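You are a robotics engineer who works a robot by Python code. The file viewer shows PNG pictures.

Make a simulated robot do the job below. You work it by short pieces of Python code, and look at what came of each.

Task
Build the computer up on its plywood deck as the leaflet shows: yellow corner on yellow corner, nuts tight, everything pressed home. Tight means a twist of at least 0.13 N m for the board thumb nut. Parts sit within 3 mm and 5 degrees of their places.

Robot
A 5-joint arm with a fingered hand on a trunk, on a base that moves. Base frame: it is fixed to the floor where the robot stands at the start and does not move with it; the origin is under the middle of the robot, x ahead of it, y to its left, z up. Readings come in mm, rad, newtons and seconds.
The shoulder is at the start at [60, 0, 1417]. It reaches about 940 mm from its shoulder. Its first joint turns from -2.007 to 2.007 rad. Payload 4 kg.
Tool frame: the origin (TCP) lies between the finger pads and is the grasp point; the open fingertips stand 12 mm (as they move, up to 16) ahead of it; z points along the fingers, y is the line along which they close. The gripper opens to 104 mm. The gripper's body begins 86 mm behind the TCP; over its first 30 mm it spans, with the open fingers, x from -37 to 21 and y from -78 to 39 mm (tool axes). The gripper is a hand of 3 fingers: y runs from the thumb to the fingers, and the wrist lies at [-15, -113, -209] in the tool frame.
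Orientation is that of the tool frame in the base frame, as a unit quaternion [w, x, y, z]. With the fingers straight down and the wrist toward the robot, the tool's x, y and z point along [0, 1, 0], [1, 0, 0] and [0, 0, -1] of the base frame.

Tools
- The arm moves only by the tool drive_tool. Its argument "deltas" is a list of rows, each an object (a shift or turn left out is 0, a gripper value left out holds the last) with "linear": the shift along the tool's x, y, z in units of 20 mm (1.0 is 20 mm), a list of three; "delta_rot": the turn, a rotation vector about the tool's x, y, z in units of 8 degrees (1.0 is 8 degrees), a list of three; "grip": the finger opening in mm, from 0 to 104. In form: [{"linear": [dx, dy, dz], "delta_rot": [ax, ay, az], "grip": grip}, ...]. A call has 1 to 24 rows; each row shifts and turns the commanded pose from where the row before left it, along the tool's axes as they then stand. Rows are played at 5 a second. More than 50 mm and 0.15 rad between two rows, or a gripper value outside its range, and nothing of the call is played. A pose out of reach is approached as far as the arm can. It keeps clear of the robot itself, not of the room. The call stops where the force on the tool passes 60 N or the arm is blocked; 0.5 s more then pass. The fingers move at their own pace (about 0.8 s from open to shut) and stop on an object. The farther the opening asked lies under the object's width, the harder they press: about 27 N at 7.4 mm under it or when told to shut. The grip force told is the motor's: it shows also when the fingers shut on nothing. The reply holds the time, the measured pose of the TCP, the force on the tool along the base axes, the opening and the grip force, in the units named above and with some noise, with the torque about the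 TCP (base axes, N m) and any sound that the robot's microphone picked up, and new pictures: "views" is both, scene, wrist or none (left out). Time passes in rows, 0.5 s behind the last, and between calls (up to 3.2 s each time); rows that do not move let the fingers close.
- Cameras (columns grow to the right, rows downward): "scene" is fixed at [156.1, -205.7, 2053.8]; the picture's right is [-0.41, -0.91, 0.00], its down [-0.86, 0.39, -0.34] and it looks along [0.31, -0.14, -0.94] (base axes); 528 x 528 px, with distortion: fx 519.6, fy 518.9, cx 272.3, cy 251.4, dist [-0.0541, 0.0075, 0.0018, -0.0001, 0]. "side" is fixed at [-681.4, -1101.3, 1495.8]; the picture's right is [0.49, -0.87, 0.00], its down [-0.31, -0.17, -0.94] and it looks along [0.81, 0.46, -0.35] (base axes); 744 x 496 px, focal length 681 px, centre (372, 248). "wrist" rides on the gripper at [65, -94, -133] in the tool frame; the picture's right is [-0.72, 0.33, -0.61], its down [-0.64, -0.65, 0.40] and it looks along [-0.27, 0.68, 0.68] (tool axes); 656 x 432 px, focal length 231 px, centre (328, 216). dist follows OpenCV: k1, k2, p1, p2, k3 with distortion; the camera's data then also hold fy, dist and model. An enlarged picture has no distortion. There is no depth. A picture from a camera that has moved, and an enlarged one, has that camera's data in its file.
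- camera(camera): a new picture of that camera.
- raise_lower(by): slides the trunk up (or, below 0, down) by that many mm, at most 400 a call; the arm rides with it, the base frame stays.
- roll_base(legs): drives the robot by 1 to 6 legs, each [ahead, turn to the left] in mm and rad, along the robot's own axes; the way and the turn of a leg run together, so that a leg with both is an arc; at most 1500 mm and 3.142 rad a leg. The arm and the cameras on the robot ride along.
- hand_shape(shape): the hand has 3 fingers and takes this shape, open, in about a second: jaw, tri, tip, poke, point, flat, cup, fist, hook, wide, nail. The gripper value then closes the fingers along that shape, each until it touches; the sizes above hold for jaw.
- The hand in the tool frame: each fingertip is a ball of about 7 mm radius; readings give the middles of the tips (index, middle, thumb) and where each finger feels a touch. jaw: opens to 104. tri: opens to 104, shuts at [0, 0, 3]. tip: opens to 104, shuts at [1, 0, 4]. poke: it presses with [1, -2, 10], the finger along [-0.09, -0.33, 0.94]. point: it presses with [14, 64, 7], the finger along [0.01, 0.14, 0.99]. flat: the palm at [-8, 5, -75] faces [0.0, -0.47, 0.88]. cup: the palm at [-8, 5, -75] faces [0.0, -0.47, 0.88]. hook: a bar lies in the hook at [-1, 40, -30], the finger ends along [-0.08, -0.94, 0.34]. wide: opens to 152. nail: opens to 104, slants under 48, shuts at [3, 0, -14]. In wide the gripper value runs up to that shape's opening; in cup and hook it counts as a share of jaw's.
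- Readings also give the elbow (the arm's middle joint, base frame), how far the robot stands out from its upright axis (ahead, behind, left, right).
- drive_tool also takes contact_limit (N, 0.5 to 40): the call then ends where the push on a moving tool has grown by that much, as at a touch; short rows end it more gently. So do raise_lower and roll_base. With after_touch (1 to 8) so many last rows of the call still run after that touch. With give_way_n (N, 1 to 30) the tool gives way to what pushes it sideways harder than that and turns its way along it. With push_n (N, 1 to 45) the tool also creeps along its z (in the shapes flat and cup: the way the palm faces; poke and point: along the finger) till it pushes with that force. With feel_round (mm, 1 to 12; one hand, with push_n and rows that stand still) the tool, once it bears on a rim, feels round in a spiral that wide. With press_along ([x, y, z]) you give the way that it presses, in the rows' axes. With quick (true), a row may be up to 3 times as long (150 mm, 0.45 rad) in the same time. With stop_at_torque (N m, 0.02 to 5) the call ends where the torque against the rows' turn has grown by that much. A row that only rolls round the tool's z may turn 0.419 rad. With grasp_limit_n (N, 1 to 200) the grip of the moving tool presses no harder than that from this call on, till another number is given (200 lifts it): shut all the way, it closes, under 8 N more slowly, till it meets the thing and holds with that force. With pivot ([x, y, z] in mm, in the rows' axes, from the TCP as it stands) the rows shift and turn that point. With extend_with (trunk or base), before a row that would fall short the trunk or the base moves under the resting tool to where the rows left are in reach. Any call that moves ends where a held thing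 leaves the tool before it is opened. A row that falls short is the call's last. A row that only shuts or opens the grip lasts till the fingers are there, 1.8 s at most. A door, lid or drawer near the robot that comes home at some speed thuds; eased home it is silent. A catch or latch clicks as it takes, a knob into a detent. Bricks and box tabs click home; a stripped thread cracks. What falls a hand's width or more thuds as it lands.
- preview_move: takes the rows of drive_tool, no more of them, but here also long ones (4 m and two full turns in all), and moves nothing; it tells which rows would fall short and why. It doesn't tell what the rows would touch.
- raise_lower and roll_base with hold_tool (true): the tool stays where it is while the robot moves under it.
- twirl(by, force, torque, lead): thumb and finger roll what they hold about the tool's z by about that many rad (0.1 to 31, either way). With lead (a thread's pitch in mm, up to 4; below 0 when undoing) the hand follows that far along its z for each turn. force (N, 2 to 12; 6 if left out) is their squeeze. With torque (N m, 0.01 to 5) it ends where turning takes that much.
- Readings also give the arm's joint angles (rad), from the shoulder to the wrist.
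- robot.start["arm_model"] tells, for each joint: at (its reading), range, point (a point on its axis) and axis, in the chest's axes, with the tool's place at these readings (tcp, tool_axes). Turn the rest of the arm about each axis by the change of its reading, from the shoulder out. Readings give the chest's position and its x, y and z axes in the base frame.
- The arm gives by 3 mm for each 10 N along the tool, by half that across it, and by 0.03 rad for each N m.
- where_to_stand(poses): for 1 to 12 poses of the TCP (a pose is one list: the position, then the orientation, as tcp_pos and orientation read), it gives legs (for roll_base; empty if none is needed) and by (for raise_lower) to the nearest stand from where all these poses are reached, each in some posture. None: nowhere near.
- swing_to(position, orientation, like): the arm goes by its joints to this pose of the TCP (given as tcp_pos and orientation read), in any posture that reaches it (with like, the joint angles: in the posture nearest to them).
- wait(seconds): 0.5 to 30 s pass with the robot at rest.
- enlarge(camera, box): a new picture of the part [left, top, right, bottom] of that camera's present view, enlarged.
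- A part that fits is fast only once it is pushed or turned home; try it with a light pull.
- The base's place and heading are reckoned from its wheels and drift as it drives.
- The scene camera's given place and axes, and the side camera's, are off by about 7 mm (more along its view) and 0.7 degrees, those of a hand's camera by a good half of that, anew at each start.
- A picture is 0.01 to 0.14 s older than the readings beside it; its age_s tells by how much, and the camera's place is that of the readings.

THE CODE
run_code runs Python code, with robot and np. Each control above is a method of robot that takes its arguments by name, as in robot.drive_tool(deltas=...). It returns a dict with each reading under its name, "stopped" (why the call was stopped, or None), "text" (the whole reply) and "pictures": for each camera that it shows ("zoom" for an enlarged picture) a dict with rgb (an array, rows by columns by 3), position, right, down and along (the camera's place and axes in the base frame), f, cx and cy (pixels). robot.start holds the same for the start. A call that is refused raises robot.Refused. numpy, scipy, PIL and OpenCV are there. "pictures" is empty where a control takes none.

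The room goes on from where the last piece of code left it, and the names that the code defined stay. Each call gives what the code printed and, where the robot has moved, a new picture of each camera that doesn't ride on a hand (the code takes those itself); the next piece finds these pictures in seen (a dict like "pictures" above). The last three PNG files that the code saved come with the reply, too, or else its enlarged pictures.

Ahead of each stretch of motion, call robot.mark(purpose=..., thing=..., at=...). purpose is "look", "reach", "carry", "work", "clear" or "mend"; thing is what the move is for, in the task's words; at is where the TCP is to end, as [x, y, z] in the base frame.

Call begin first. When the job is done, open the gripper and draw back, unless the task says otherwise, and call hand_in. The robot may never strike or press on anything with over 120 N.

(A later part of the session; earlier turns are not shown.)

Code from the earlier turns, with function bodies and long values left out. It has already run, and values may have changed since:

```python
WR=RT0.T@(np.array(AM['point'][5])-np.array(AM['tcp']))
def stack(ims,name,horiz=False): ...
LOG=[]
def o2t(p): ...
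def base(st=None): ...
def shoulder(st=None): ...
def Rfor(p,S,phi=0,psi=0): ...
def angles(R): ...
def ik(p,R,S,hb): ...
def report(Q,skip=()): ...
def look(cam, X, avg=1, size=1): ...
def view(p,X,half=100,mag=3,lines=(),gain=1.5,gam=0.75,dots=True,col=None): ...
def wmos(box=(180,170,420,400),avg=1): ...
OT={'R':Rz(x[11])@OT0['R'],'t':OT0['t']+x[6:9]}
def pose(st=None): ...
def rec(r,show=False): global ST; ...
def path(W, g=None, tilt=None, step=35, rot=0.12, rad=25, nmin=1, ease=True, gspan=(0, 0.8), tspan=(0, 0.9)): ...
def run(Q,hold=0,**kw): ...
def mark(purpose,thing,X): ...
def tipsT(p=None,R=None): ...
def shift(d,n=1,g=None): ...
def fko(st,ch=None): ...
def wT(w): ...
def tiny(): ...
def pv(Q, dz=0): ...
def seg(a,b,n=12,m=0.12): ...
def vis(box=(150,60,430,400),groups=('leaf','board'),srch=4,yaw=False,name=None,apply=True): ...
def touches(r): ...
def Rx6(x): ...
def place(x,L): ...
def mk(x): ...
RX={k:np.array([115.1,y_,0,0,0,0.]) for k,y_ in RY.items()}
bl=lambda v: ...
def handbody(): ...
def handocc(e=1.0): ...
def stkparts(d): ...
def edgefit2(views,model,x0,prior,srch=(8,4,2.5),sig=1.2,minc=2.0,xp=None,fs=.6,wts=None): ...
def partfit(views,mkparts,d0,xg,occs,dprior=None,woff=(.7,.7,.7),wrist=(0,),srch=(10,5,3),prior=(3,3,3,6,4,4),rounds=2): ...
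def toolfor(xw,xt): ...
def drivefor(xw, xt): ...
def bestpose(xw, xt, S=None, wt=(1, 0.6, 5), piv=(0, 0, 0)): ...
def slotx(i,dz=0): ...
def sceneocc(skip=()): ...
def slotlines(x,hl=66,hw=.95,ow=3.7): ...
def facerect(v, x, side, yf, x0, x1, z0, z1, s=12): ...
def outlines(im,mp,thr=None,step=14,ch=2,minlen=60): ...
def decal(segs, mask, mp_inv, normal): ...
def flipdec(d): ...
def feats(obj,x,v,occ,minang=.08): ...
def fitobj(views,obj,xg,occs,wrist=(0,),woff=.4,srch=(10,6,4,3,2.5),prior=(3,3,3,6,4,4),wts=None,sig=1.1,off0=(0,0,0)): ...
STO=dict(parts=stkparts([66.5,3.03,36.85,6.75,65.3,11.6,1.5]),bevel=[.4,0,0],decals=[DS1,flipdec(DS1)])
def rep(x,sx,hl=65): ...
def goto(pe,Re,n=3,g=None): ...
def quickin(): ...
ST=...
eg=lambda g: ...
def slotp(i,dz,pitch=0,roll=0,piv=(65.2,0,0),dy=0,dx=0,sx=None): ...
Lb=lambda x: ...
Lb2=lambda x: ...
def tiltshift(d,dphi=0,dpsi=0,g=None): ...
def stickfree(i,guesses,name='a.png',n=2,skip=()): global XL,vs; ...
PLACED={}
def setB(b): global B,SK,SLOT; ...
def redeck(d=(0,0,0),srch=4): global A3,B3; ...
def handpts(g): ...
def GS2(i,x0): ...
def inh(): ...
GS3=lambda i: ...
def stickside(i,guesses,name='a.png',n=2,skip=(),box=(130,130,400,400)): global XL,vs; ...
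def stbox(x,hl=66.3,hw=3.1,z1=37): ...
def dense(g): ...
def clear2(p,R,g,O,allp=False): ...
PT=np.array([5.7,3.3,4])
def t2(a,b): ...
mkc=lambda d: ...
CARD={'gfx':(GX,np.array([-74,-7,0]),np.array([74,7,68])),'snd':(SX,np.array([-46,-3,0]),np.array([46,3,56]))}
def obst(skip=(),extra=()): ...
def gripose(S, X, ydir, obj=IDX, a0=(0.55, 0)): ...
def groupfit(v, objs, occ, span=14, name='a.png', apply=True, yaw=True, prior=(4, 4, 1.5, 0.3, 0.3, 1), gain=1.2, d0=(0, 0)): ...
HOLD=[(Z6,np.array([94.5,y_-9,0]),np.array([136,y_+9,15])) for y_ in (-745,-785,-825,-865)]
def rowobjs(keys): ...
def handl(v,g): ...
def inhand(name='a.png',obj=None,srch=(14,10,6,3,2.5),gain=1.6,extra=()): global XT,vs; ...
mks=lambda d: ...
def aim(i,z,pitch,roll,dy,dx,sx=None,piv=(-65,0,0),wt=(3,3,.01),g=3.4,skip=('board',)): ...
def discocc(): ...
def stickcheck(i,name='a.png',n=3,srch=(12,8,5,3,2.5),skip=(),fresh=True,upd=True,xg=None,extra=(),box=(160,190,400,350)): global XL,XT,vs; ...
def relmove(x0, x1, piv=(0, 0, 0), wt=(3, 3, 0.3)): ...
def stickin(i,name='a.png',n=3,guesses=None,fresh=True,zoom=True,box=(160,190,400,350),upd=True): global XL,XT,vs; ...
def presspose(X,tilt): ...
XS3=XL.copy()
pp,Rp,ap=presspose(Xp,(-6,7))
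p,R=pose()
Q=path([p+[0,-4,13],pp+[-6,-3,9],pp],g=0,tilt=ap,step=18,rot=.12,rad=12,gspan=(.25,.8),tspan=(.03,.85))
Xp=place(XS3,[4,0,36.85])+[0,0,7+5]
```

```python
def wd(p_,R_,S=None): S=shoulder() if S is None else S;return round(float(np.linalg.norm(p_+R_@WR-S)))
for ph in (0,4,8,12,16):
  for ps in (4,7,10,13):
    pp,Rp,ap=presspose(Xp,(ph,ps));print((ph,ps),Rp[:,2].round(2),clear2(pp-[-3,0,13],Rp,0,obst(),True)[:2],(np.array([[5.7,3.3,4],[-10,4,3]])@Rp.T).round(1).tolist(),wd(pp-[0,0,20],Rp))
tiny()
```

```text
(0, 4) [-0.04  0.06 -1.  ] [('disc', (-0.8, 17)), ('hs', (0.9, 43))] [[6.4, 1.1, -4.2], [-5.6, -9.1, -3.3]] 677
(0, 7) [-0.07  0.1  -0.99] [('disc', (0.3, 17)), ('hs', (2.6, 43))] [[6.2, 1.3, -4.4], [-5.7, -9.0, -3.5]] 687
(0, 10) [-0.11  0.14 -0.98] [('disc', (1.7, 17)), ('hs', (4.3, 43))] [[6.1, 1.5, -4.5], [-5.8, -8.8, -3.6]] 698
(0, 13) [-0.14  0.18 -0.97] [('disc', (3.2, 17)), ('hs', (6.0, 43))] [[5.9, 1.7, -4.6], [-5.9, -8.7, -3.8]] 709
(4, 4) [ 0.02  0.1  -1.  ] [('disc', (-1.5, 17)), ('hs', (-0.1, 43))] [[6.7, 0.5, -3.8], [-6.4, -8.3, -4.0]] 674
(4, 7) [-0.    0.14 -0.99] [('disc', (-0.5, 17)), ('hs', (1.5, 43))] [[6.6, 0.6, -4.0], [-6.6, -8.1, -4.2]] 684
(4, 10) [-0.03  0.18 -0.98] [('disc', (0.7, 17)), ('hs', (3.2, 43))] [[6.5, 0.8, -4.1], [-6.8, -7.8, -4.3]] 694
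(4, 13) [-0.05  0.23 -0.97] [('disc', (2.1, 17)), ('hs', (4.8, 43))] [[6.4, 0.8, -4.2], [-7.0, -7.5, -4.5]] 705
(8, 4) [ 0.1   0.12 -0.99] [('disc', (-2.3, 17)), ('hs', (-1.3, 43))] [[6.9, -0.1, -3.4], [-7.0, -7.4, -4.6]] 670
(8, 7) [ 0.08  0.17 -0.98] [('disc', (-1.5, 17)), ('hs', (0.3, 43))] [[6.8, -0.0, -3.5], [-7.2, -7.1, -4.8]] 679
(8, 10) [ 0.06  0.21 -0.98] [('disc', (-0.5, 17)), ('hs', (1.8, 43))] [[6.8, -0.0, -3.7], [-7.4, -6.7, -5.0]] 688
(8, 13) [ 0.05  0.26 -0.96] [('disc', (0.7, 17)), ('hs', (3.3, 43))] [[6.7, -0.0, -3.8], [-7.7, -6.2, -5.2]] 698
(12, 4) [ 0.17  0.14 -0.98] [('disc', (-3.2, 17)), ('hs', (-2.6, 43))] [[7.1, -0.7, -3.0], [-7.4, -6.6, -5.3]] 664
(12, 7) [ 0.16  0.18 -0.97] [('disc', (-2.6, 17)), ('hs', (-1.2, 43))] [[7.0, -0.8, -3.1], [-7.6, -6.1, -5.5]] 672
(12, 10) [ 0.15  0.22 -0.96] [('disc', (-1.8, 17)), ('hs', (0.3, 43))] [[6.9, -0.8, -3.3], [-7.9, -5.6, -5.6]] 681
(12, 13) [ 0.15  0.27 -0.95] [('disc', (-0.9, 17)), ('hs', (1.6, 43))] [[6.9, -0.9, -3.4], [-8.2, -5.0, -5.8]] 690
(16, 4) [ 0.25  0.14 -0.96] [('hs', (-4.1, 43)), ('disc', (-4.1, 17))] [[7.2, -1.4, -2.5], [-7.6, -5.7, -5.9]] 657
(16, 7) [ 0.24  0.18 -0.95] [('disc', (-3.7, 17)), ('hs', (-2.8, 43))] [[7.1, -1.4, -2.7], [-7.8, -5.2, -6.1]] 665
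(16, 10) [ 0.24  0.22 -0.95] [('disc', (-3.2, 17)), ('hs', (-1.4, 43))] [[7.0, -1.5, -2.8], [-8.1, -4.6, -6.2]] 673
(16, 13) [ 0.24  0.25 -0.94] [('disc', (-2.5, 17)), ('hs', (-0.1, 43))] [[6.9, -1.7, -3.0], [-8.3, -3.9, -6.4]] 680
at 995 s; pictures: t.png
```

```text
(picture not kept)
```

```python
Xp=place(XS3,[3,0,36.85])+[0,0,7+5]
pp,Rp,ap=presspose(Xp,(-7,7.5));p,R=pose();print(wd(pp-[0,0,20],Rp),clear2(pp-[-3,0,13],Rp,0,obst(),True)[:2])
Q=path([p+[0,-4,13],pp+[-6,-3,9],pp],g=0,tilt=ap,step=18,rot=.13,rad=12,gspan=(.25,.8),tspan=(.03,.85))
Q=[(q[0],q[1],None if i<3 else 0.) for i,q in enumerate(Q)]
mark('reach','RAM stick',pp)
r=run(Q,hold=2,grasp_limit_n=200);print(ST['fingertips'],tipsT().round(1),'top',place(XS3,[3,0,36.85]))
q=vis((100,0,560,432),srch=6,yaw=False);print(tipsT().round(1))
p,R=pose();vS=look('side',p,3);vC=look('scene',p,3);w=wT(wmos((200,150,420,350)))
L=[place(XS3,seg([-66,s_,36.85],[66,s_,36.85],60,0)) for s_ in (-3,3)]
stack([view(vS,p+[0,0,10],110,3,bl(vS)+L,col=1),view(vC,p+[0,0,10],110,3,bl(vC)+L,col=1),view(w,p+[0,0,0],330,1,bl(w)+L,col=1)],'a.png',True)
```

```text
689 [('disc', (1.8, 17)), ('hs', (4.0, 43))]
T [ 152.78 -517.13   95.85] ypp [-40.89  -6.85   7.42] F [-0.14 -0.52  0.9 ] gap 0.0 gf 26.6 mean force: [0.0, -0.01, -0.24] stops so far: 1
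[[6.8, 0.0, 3.6], [-10.5, 2.9, 2.6], [-2.3, 2.4, 1.2]] [[ 156.5 -512.    91.5]
 [ 147.8 -527.    94.2]
 [ 152.9 -520.4   94.6]] top [ 158.19 -514.52   78.07]
n 128 inl 127 med px 0.62 sd [0.13 0.09 0.08] [0.02 0.03 0.02]
moved [ 0.86  1.24 -0.49] [ 0.08 -0.07  0.08] S [-322.69   75.75  442.01]
[[ 157.4 -510.7   91. ]
 [ 148.7 -525.8   93.7]
 [ 153.8 -519.2   94.1]]
at 1005 s; pictures: scene, side, a.png
```

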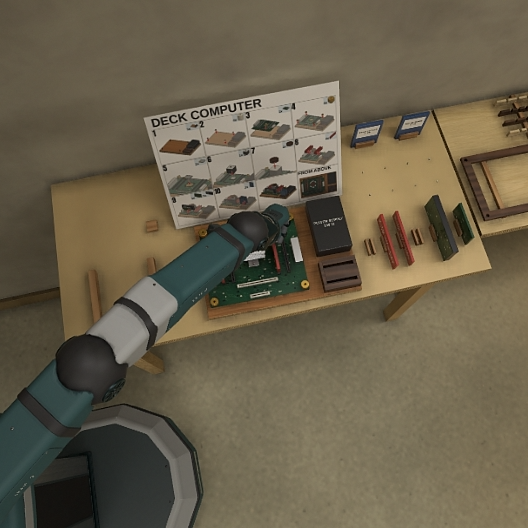

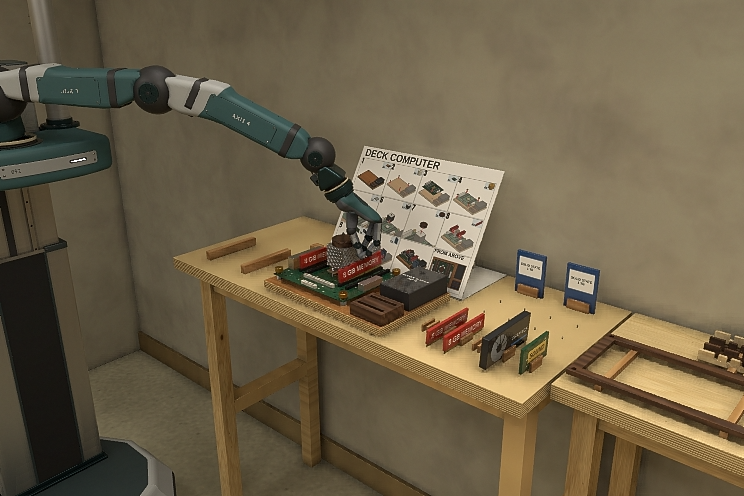

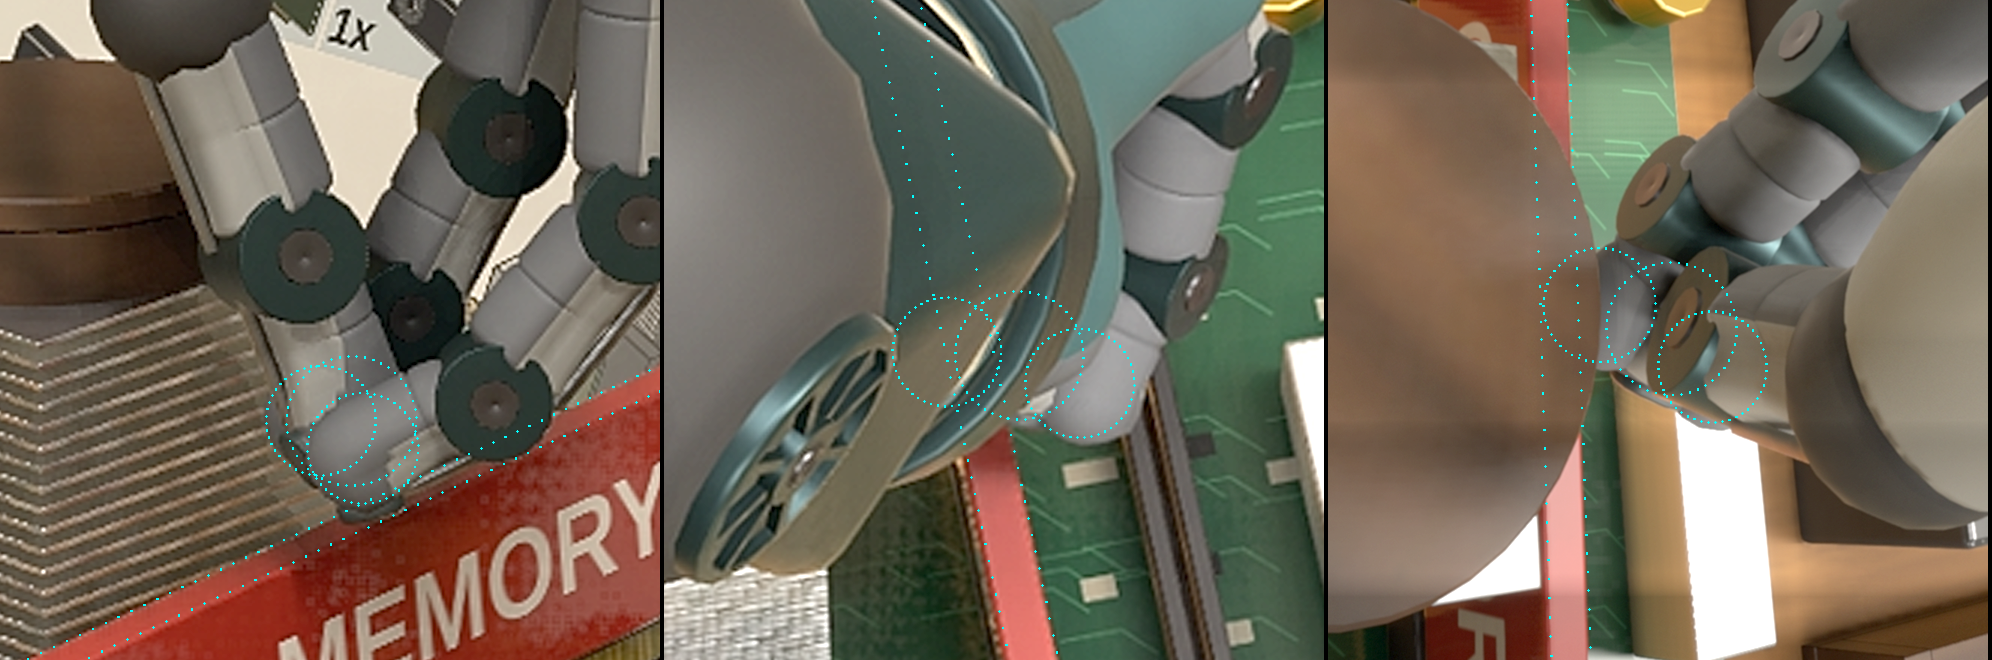

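```python
p,R=pose();mark('work','RAM stick',p+[0,-3,-12])
Q=shift([1.5,-3,-3])+shift([1.5,-3.1,-6.5])+shift([.7,-3.1,-10.5])+shift([-.2,-3.1,-14.5])+shift([-1.0,-3.1,-18.5])+shift([-1.4,-3.1,-20.5])
r=run(Q,hold=1,contact_limit=24);print(tipsT().round(1));x=stickin(2,upd=False,guesses=[XS3,slotp(2,-6,0,-2,piv=(0,0,0)),slotp(2,-4,-1.5,-2,piv=(0,0,0))])
```

```text
T [ 157.46 -520.02   83.63] ypp [-41.02  -6.86   6.9 ] F [ 4.69  0.37 17.  ] gap 0.0 gf 27.0 stops so far: 1
[[ 159.6 -514.6   81.5]
 [ 151.3 -531.    82.5]
 [ 156.8 -523.1   82.8]]
centre [-0.42 -0.08 -3.42] front [-65.39  -0.59  -5.17] rear [64.56  0.42 -1.67] rot [-4.76 -1.56  0.38] [ 0.09 -0.02  0.02] [(118, 81, 0.66), (718, 649, 0.42), (70, 67, 0.32)]
at 1008 s; pictures: scene, side, a.png, b.png
```

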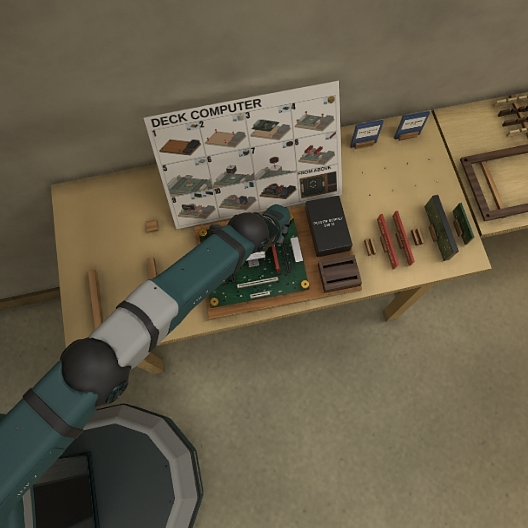

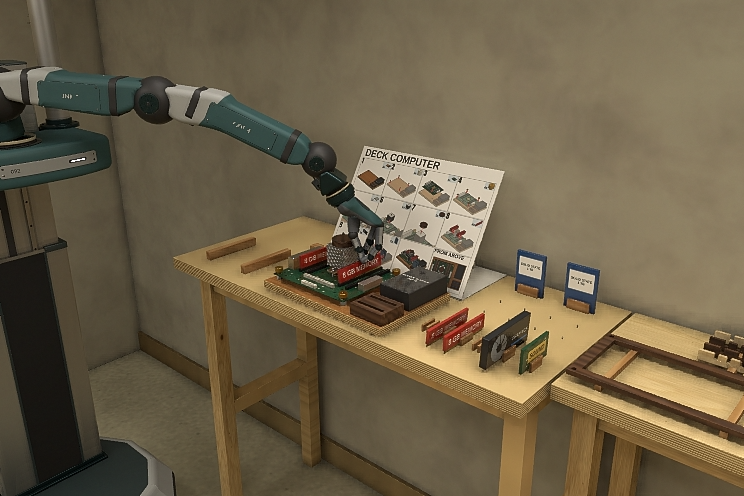

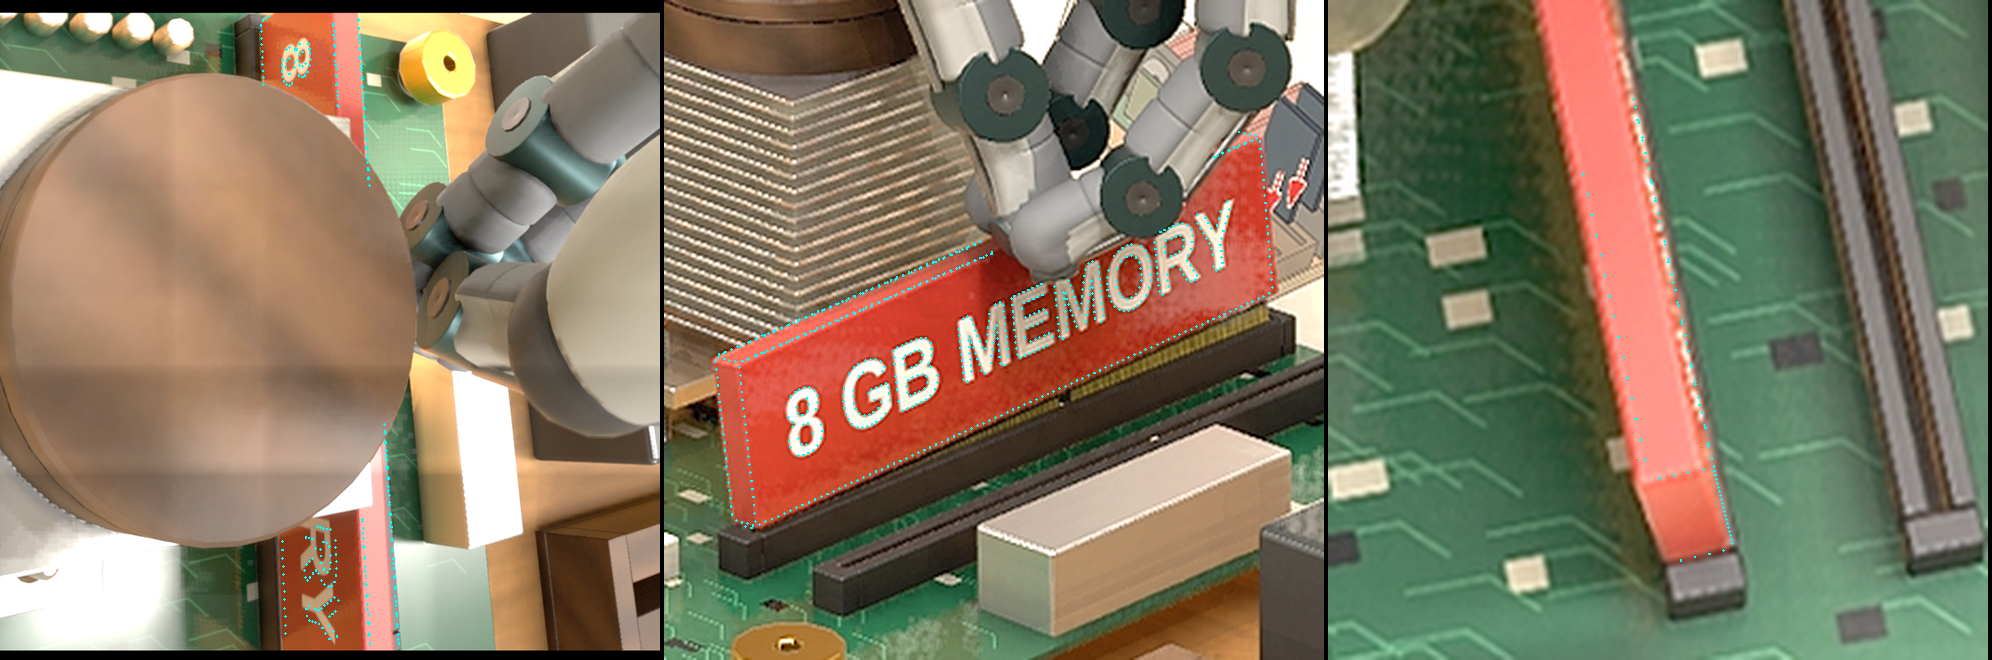

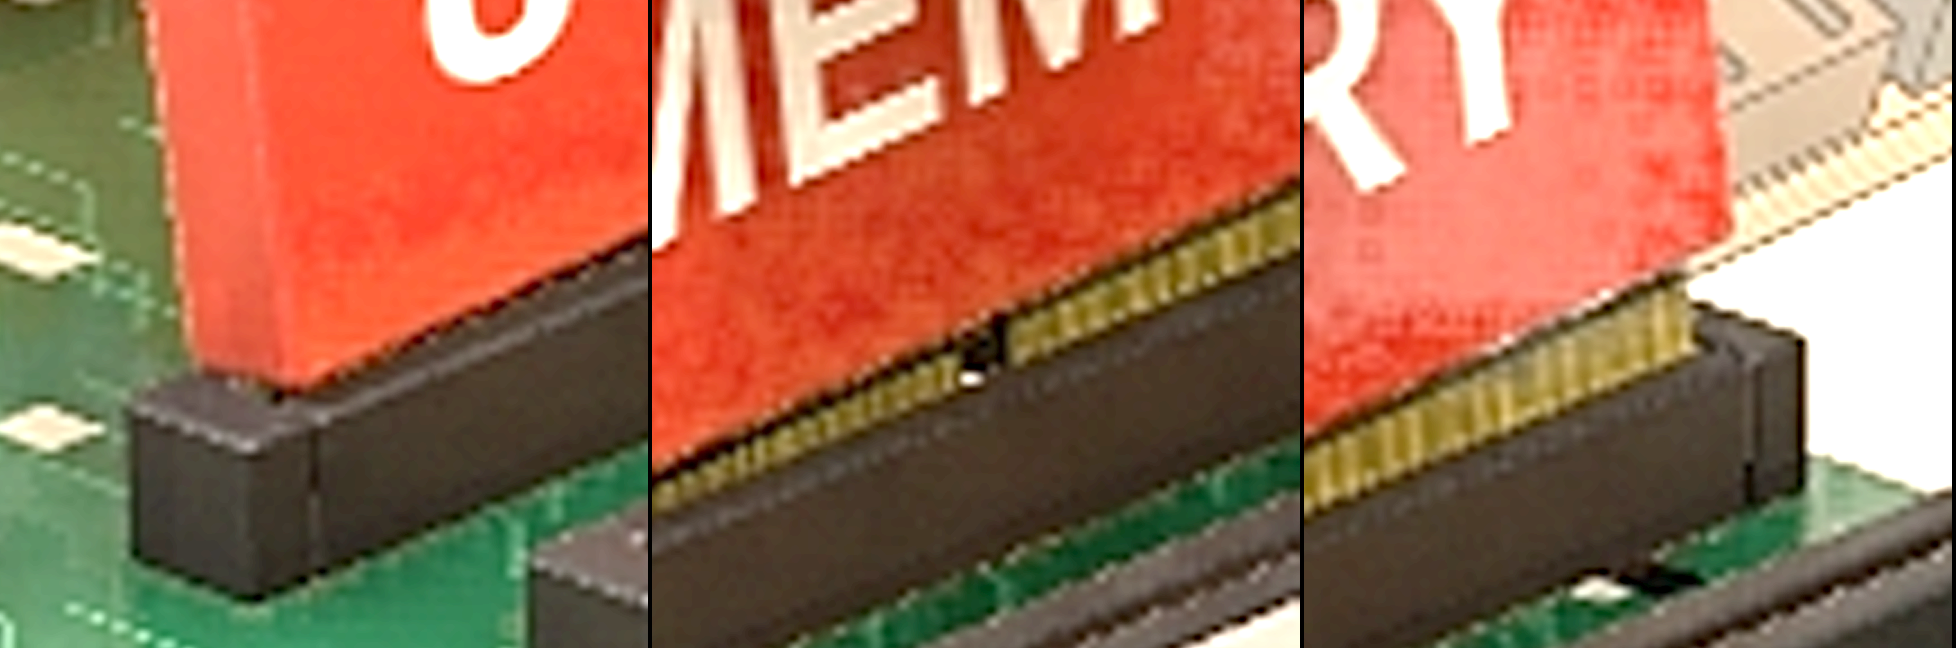

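```python
Q=shift([.5,0,-3])+shift([.8,0,-6])
r=run(Q,hold=1,contact_limit=12);print(tipsT().round(1));x=stickin(2,upd=False,guesses=[XL,slotp(2,-6,0,-3,piv=(0,0,0)),slotp(2,-5,-.7,-4,piv=(0,0,0))])
```

```text
T [ 157.87 -521.28   80.58] ypp [-41.05  -6.87   6.84] F [ 4.02 -0.72 20.5 ] gap 0.0 gf 26.8 heard: snap stops so far: 1
[[ 159.4 -514.4   80. ]
 [ 152.3 -532.8   78.4]
 [ 156.6 -524.6   80. ]]
centre [-0.28 -0.02 -6.12] front [-65.28   0.09  -6.24] rear [64.72 -0.13 -6.  ] rot [-5.19 -0.1  -0.11] [-0.05 -0.08 -0.  ] [(153, 129, 0.48), (636, 580, 0.31), (70, 61, 0.4)]
at 1009 s; pictures: scene, side, a.png, b.png
```

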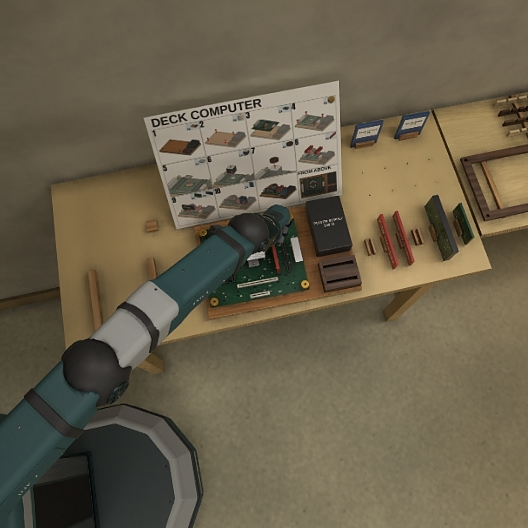

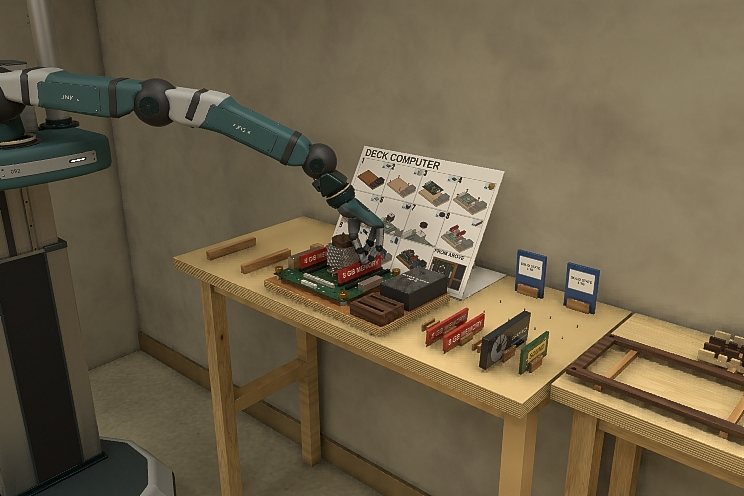

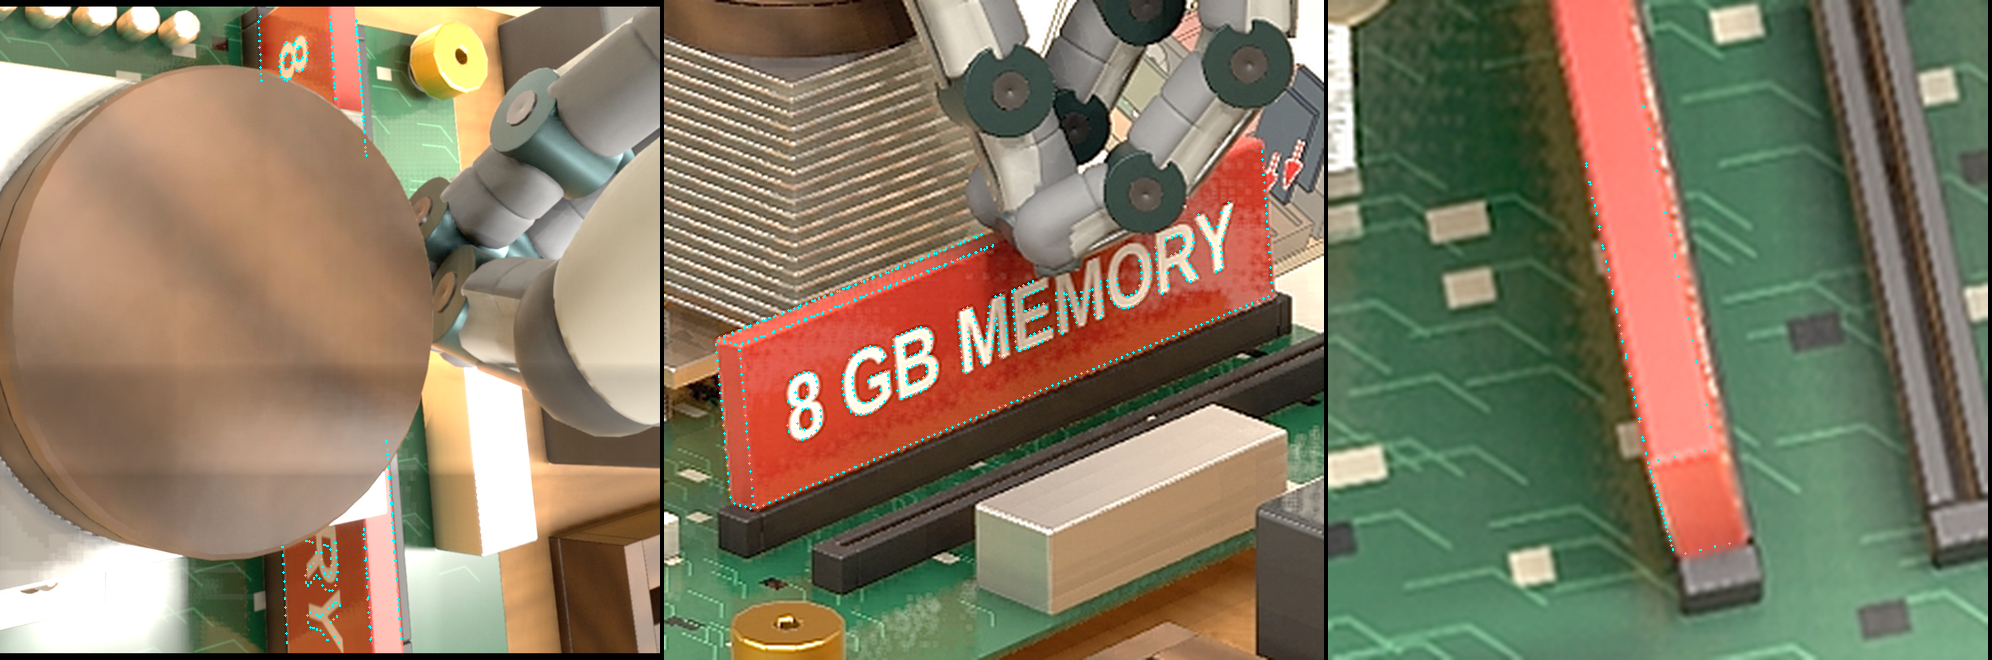

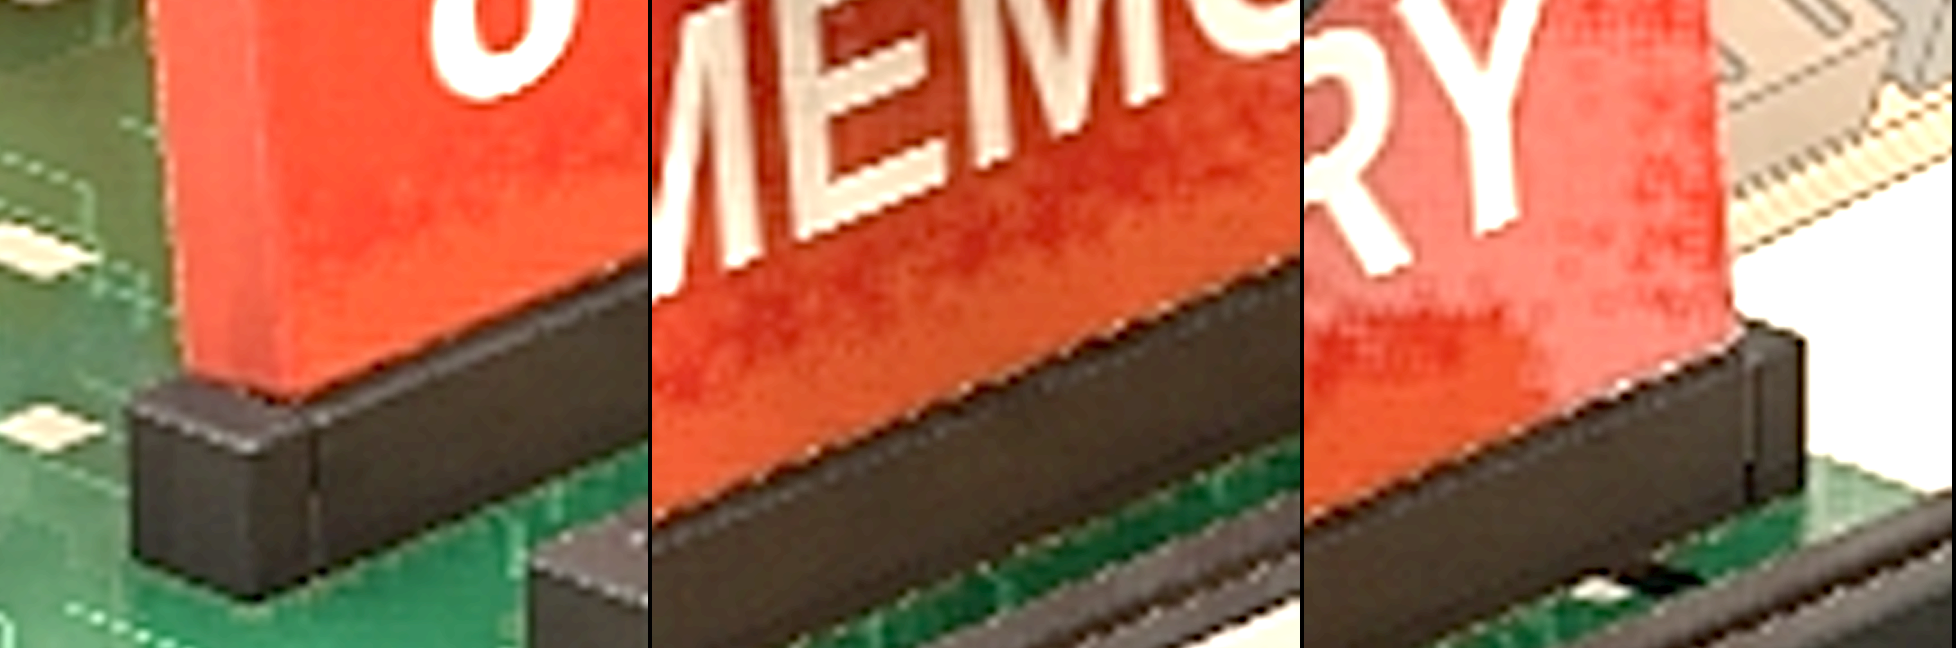

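```python
p,R=pose();mark('clear','RAM stick',p+[0,0,30])
r=run(shift([0,0,8])+shift([1,-1,20])+shift([0,-2,36]));x=stickin(2,upd=False,zoom=False,guesses=[slotp(2,-6,0,0,piv=(0,0,0)),slotp(2,-6,0,-4,piv=(0,0,0))])
PLACED['s3']=([22.05-66.3,-53-3.1,0],[22.05+66.3,-53+3.1,37.8]);redeck()
ims=[]
for k in 'BC':
    c_=place(RX[k],[0,0,18]);vs=[look('side',c_,3),look('scene',c_,3)];oc=HOLD+[stbox(RX[j]) for j in RX if j!=k]+list(CARD.values())
    x,off,inf,Ew=fitobj(vs,STO,RX[k],[oc,oc],wrist=(),srch=(6,4,3,2.5));print(k,x[:3],x[3:]*.573,inf[0]);RX[k]=x
def pickplan(k,dx,sy=530,zi=33.4,roll=None):
    S=shoulder();S=np.array([S[0],RX[k][1]+sy,S[2]]) if sy else S;x=RX[k].copy()
    if roll is not None: x[1]+=np.radians(roll-x[3]*.573)*11;x[3]=roll/.573
    return (*gripose(S,place(x,[dx+5,0,zi]),-Rx6(x)[:,1]),S)
pD,RD,aD,S=pickplan('C',-25);d=shoulder()[1]-S[1];print(pD,np.degrees(aD),d,[clear2(pD+[0,0,dz],RD,16,obst(('table','rC'))) for dz in (0,10,20)])
ph_=pD+[0,d,0];ph_[2]=114;p,R=pose()
Q=path([np.array([105,-522,122.]),ph_],g=16,tilt=aD,step=30,rad=40,gspan=(.2,.8));report(Q);print(pv(Q))
print([clear2(q[0],q[1],16,obst()) for q in Q],min(clear2(Q[-1][0]-[0,t,0],Q[-1][1],16,obst())[::-1] for t in np.arange(0,d,10)),np.degrees(base()[1]))
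```

```text
T [ 153.66 -520.11  104.56] ypp [-40.99  -6.91   7.43] F [ 0.16 -0.48  0.5 ] gap 0.0 gf 27.4 stops so far: 1
centre [ 0.05  0.86 -6.33] front [-64.95   0.78  -6.43] rear [65.05  0.94 -6.22] rot [ 0.19 -0.09  0.07] [ 0.42  0.38 -0.61] [(349, 273, 0.52), (866, 783, 0.31), (135, 109, 0.46)]
board [ 136.3  -462.09   35.6     0.      0.     -1.58] 30 0.16
board [ 136.3  -462.08   35.6     0.      0.     -1.58] 30 0.17
B [ 115.48 -783.58    0.06] [ 5.91 -0.08  0.03] [(742, 711, 0.29), (772, 715, 0.31)]
C [ 115.45 -824.69    0.03] [ 1.94 -0.02  0.04] [(766, 728, 0.3), (767, 720, 0.49)]
[  87.94 -825.85   33.59] [29.95  1.94] 370.2275872563169 [('rB', (8.0, 42)), ('rB', (11.7, 14)), ('rB', (16.2, 14))]
rows 12 clear (13.0, 'disc', 16, 0) | q (array([-0.65,  1.03,  0.68, -0.27, -0.19]), array([-0.59,  1.39,  1.6 ,  0.55,  0.79]), 680)
every row is in reach
[('hs', (11.6, 14)), ('hs', (12.6, 14)), ('hs', (14.4, 14)), ('hs', (16.2, 14)), ('hs', (18.0, 14)), ('hs', (19.7, 14)), ('hs', (21.5, 14)), ('hs', (23.9, 14)), ('hs', (24.1, 0)), ('hs', (23.0, 0)), ('hs', (26.3, 0)), ('hs', (28.5, 0))] ((25.5, 7), 's3') -90.08115532853883
at 1020 s; pictures: scene, side, a.png
```

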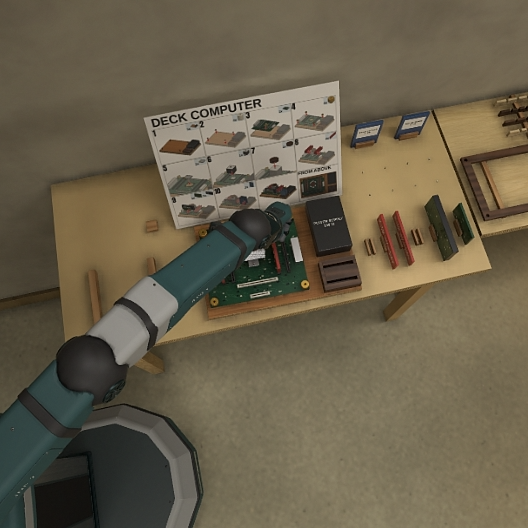

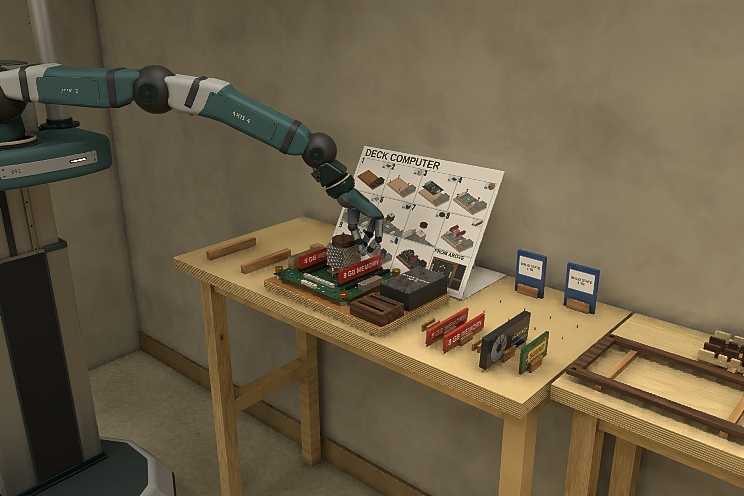

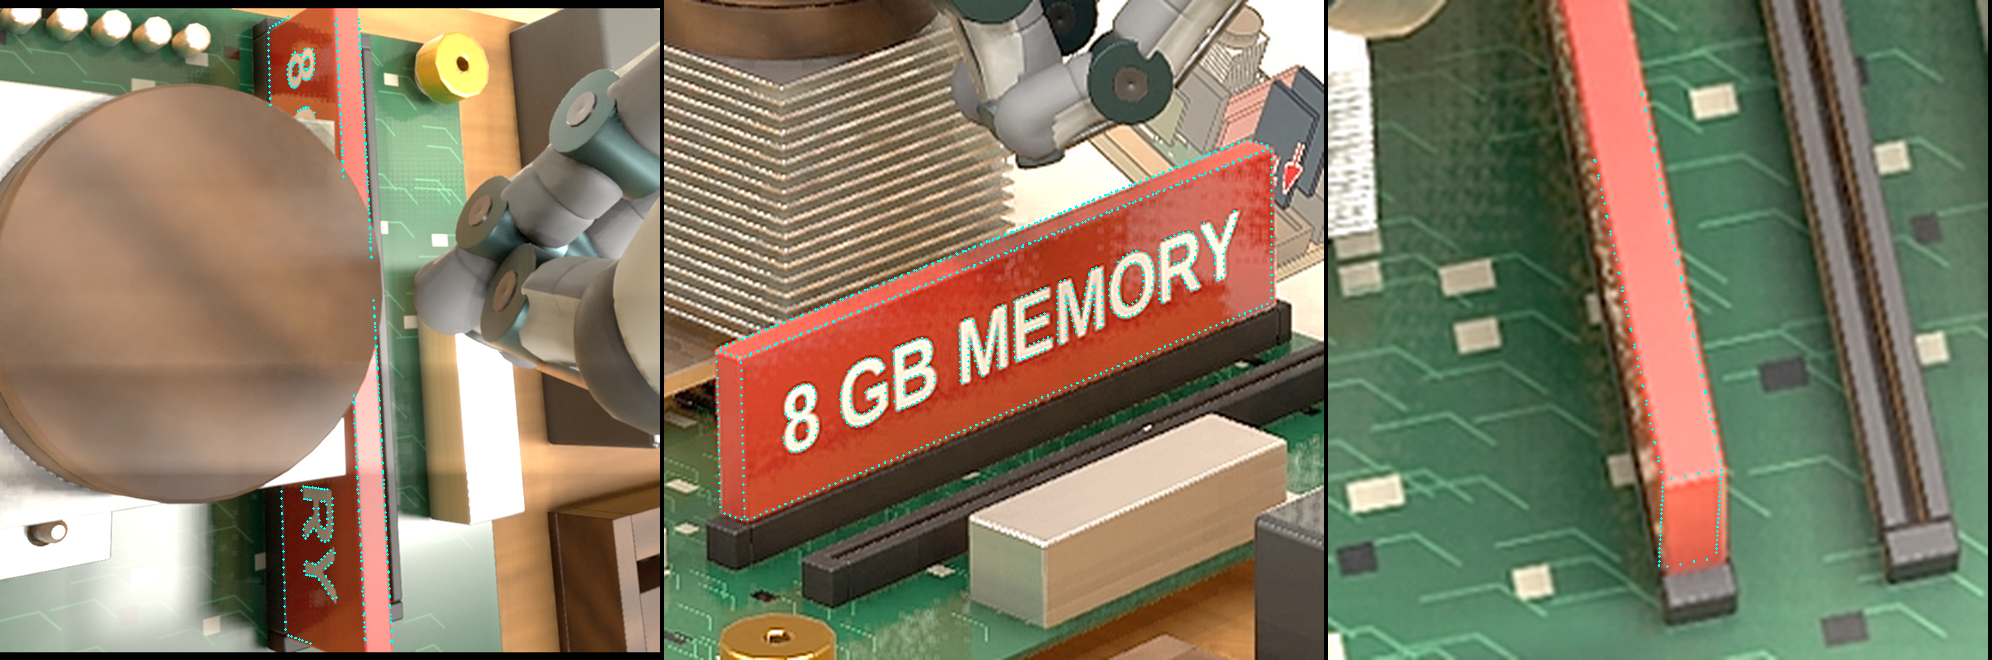

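```python
pD,RD,aD,S=pickplan('C',-25,sy=480);d=shoulder()[1]-S[1];print(pD,np.degrees(aD),d,[clear2(pD+[0,0,dz],RD,15,obst(('table','rC'))) for dz in (0,10,20)])
ph_=pD+[0,d,0];ph_[2]=114;p,R=pose()
Q=path([np.array([92,-515,122.]),ph_],g=15,tilt=aD,step=32,rad=45,gspan=(.2,.8));report(Q)
c1=min(clear2(q[0],q[1],15,obst())[::-1] for q in Q);c2=min(clear2(Q[-1][0]-[0,t,0],Q[-1][1],15,obst())[::-1] for t in np.arange(0,d,10));print(c1,c2)
assert c1[0][0]>10 and c2[0][0]>15
mark('reach','RAM stick',pD)
r=run(Q,grasp_limit_n=13);r=rec(robot.roll_base(legs=[[round(d,1),0.001]]))
w=wT(wmos((150,190,400,432),1));groupfit(w,rowobjs('BC'),handocc(2)+handbody(),name='a.png');print(r['time_s'])
```

```text
[  87.95 -825.83   33.16] [33.25  1.94] 420.2275872563169 [('rB', (8.0, 42)), ('rB', (12.1, 14)), ('rB', (16.4, 14))]
rows 13 clear (11.7, 'disc', 16, 0) | q (array([-0.65,  0.98,  0.71, -0.43, -0.2 ]), array([-0.59,  1.37,  1.78,  0.53,  0.86]), 676)
((10.6, 14), 'hs') ((24.9, 7), 's3')
T [  88.5  -406.77  113.82] ypp [-90.32  33.51   1.9 ] F [0.42 0.66 1.1 ] gap 15.0 gf 0.1 stops so far: 1
T [  78.39 -824.24  115.05] ypp [-90.21  33.51   1.9 ] F [-0.43  0.25 -0.6 ] gap 15.0 gf 0.2 stops so far: 1
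seen shift [-8.23 -1.16 -0.29] turn [0.03 0.12 0.18] n 1397 1130 0.44 tcp moves [7.93 1.31 0.24]
T [  86.32 -822.93  115.3 ] [-90.39  33.51   1.9 ] S [-318.52 -339.81  441.85]
1025.6
at 1026 s; pictures: scene, side, a.png
```

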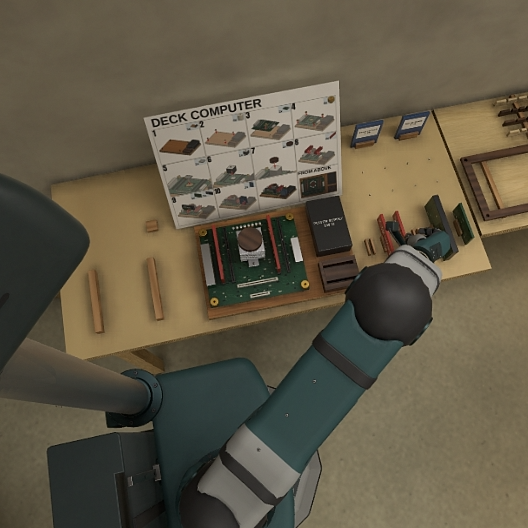

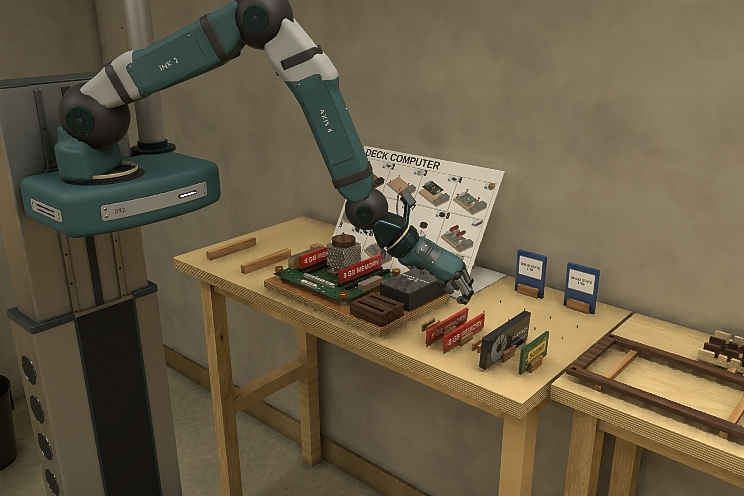

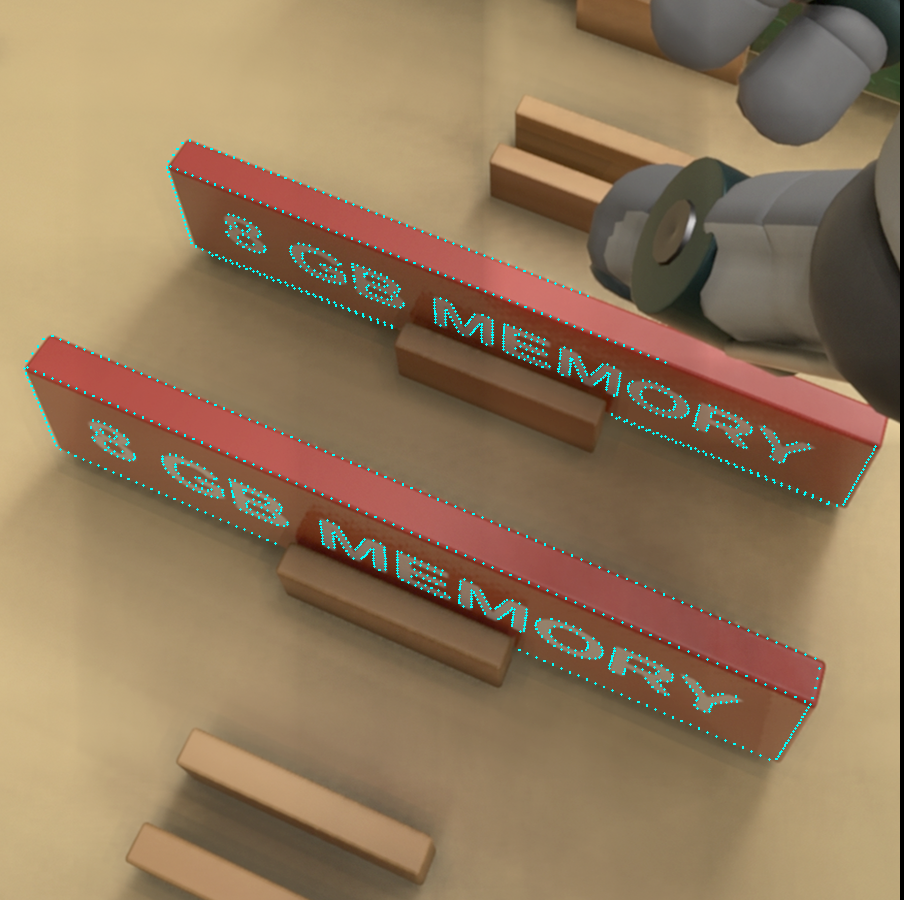

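```python
pD,RD,aD,S=pickplan('C',-25,sy=0,zi=33.6);print(pD,np.degrees(aD))
Q=path([pD+[0,0,25],pD+[0,0,.8]],tilt=aD,step=24,tspan=(0,.6));r=run(Q,hold=1)
w=wT(wmos((150,190,400,432),1));groupfit(w,rowobjs('BC'),handocc(2)+handbody(),span=3,name='a.png',yaw=False);print(tipsT().round(1),pose()[0]-pD)
```

```text
[  87.94 -825.84   33.45] [32.51  1.94]
T [  88.66 -824.15   32.18] ypp [-89.72  32.56   2.12] F [ 0.22 -0.17 -0.1 ] gap 15.0 gf 0.1 stops so far: 1
seen shift [ 0.72  1.59 -1.56] turn [-0.23  0.24  0.03] n 1232 935 0.45 tcp moves [-0.87 -1.7   1.36]
T [  87.79 -825.85   33.55] [-89.72  32.56   2.12] S [-319.49 -341.79  442.71]
[[  94.6 -841.2   32.3]
 [  81.  -841.    24.1]
 [  88.6 -811.1   31.4]] [-0.15 -0.01  0.1 ]
at 1027 s; pictures: scene, side, a.png
```

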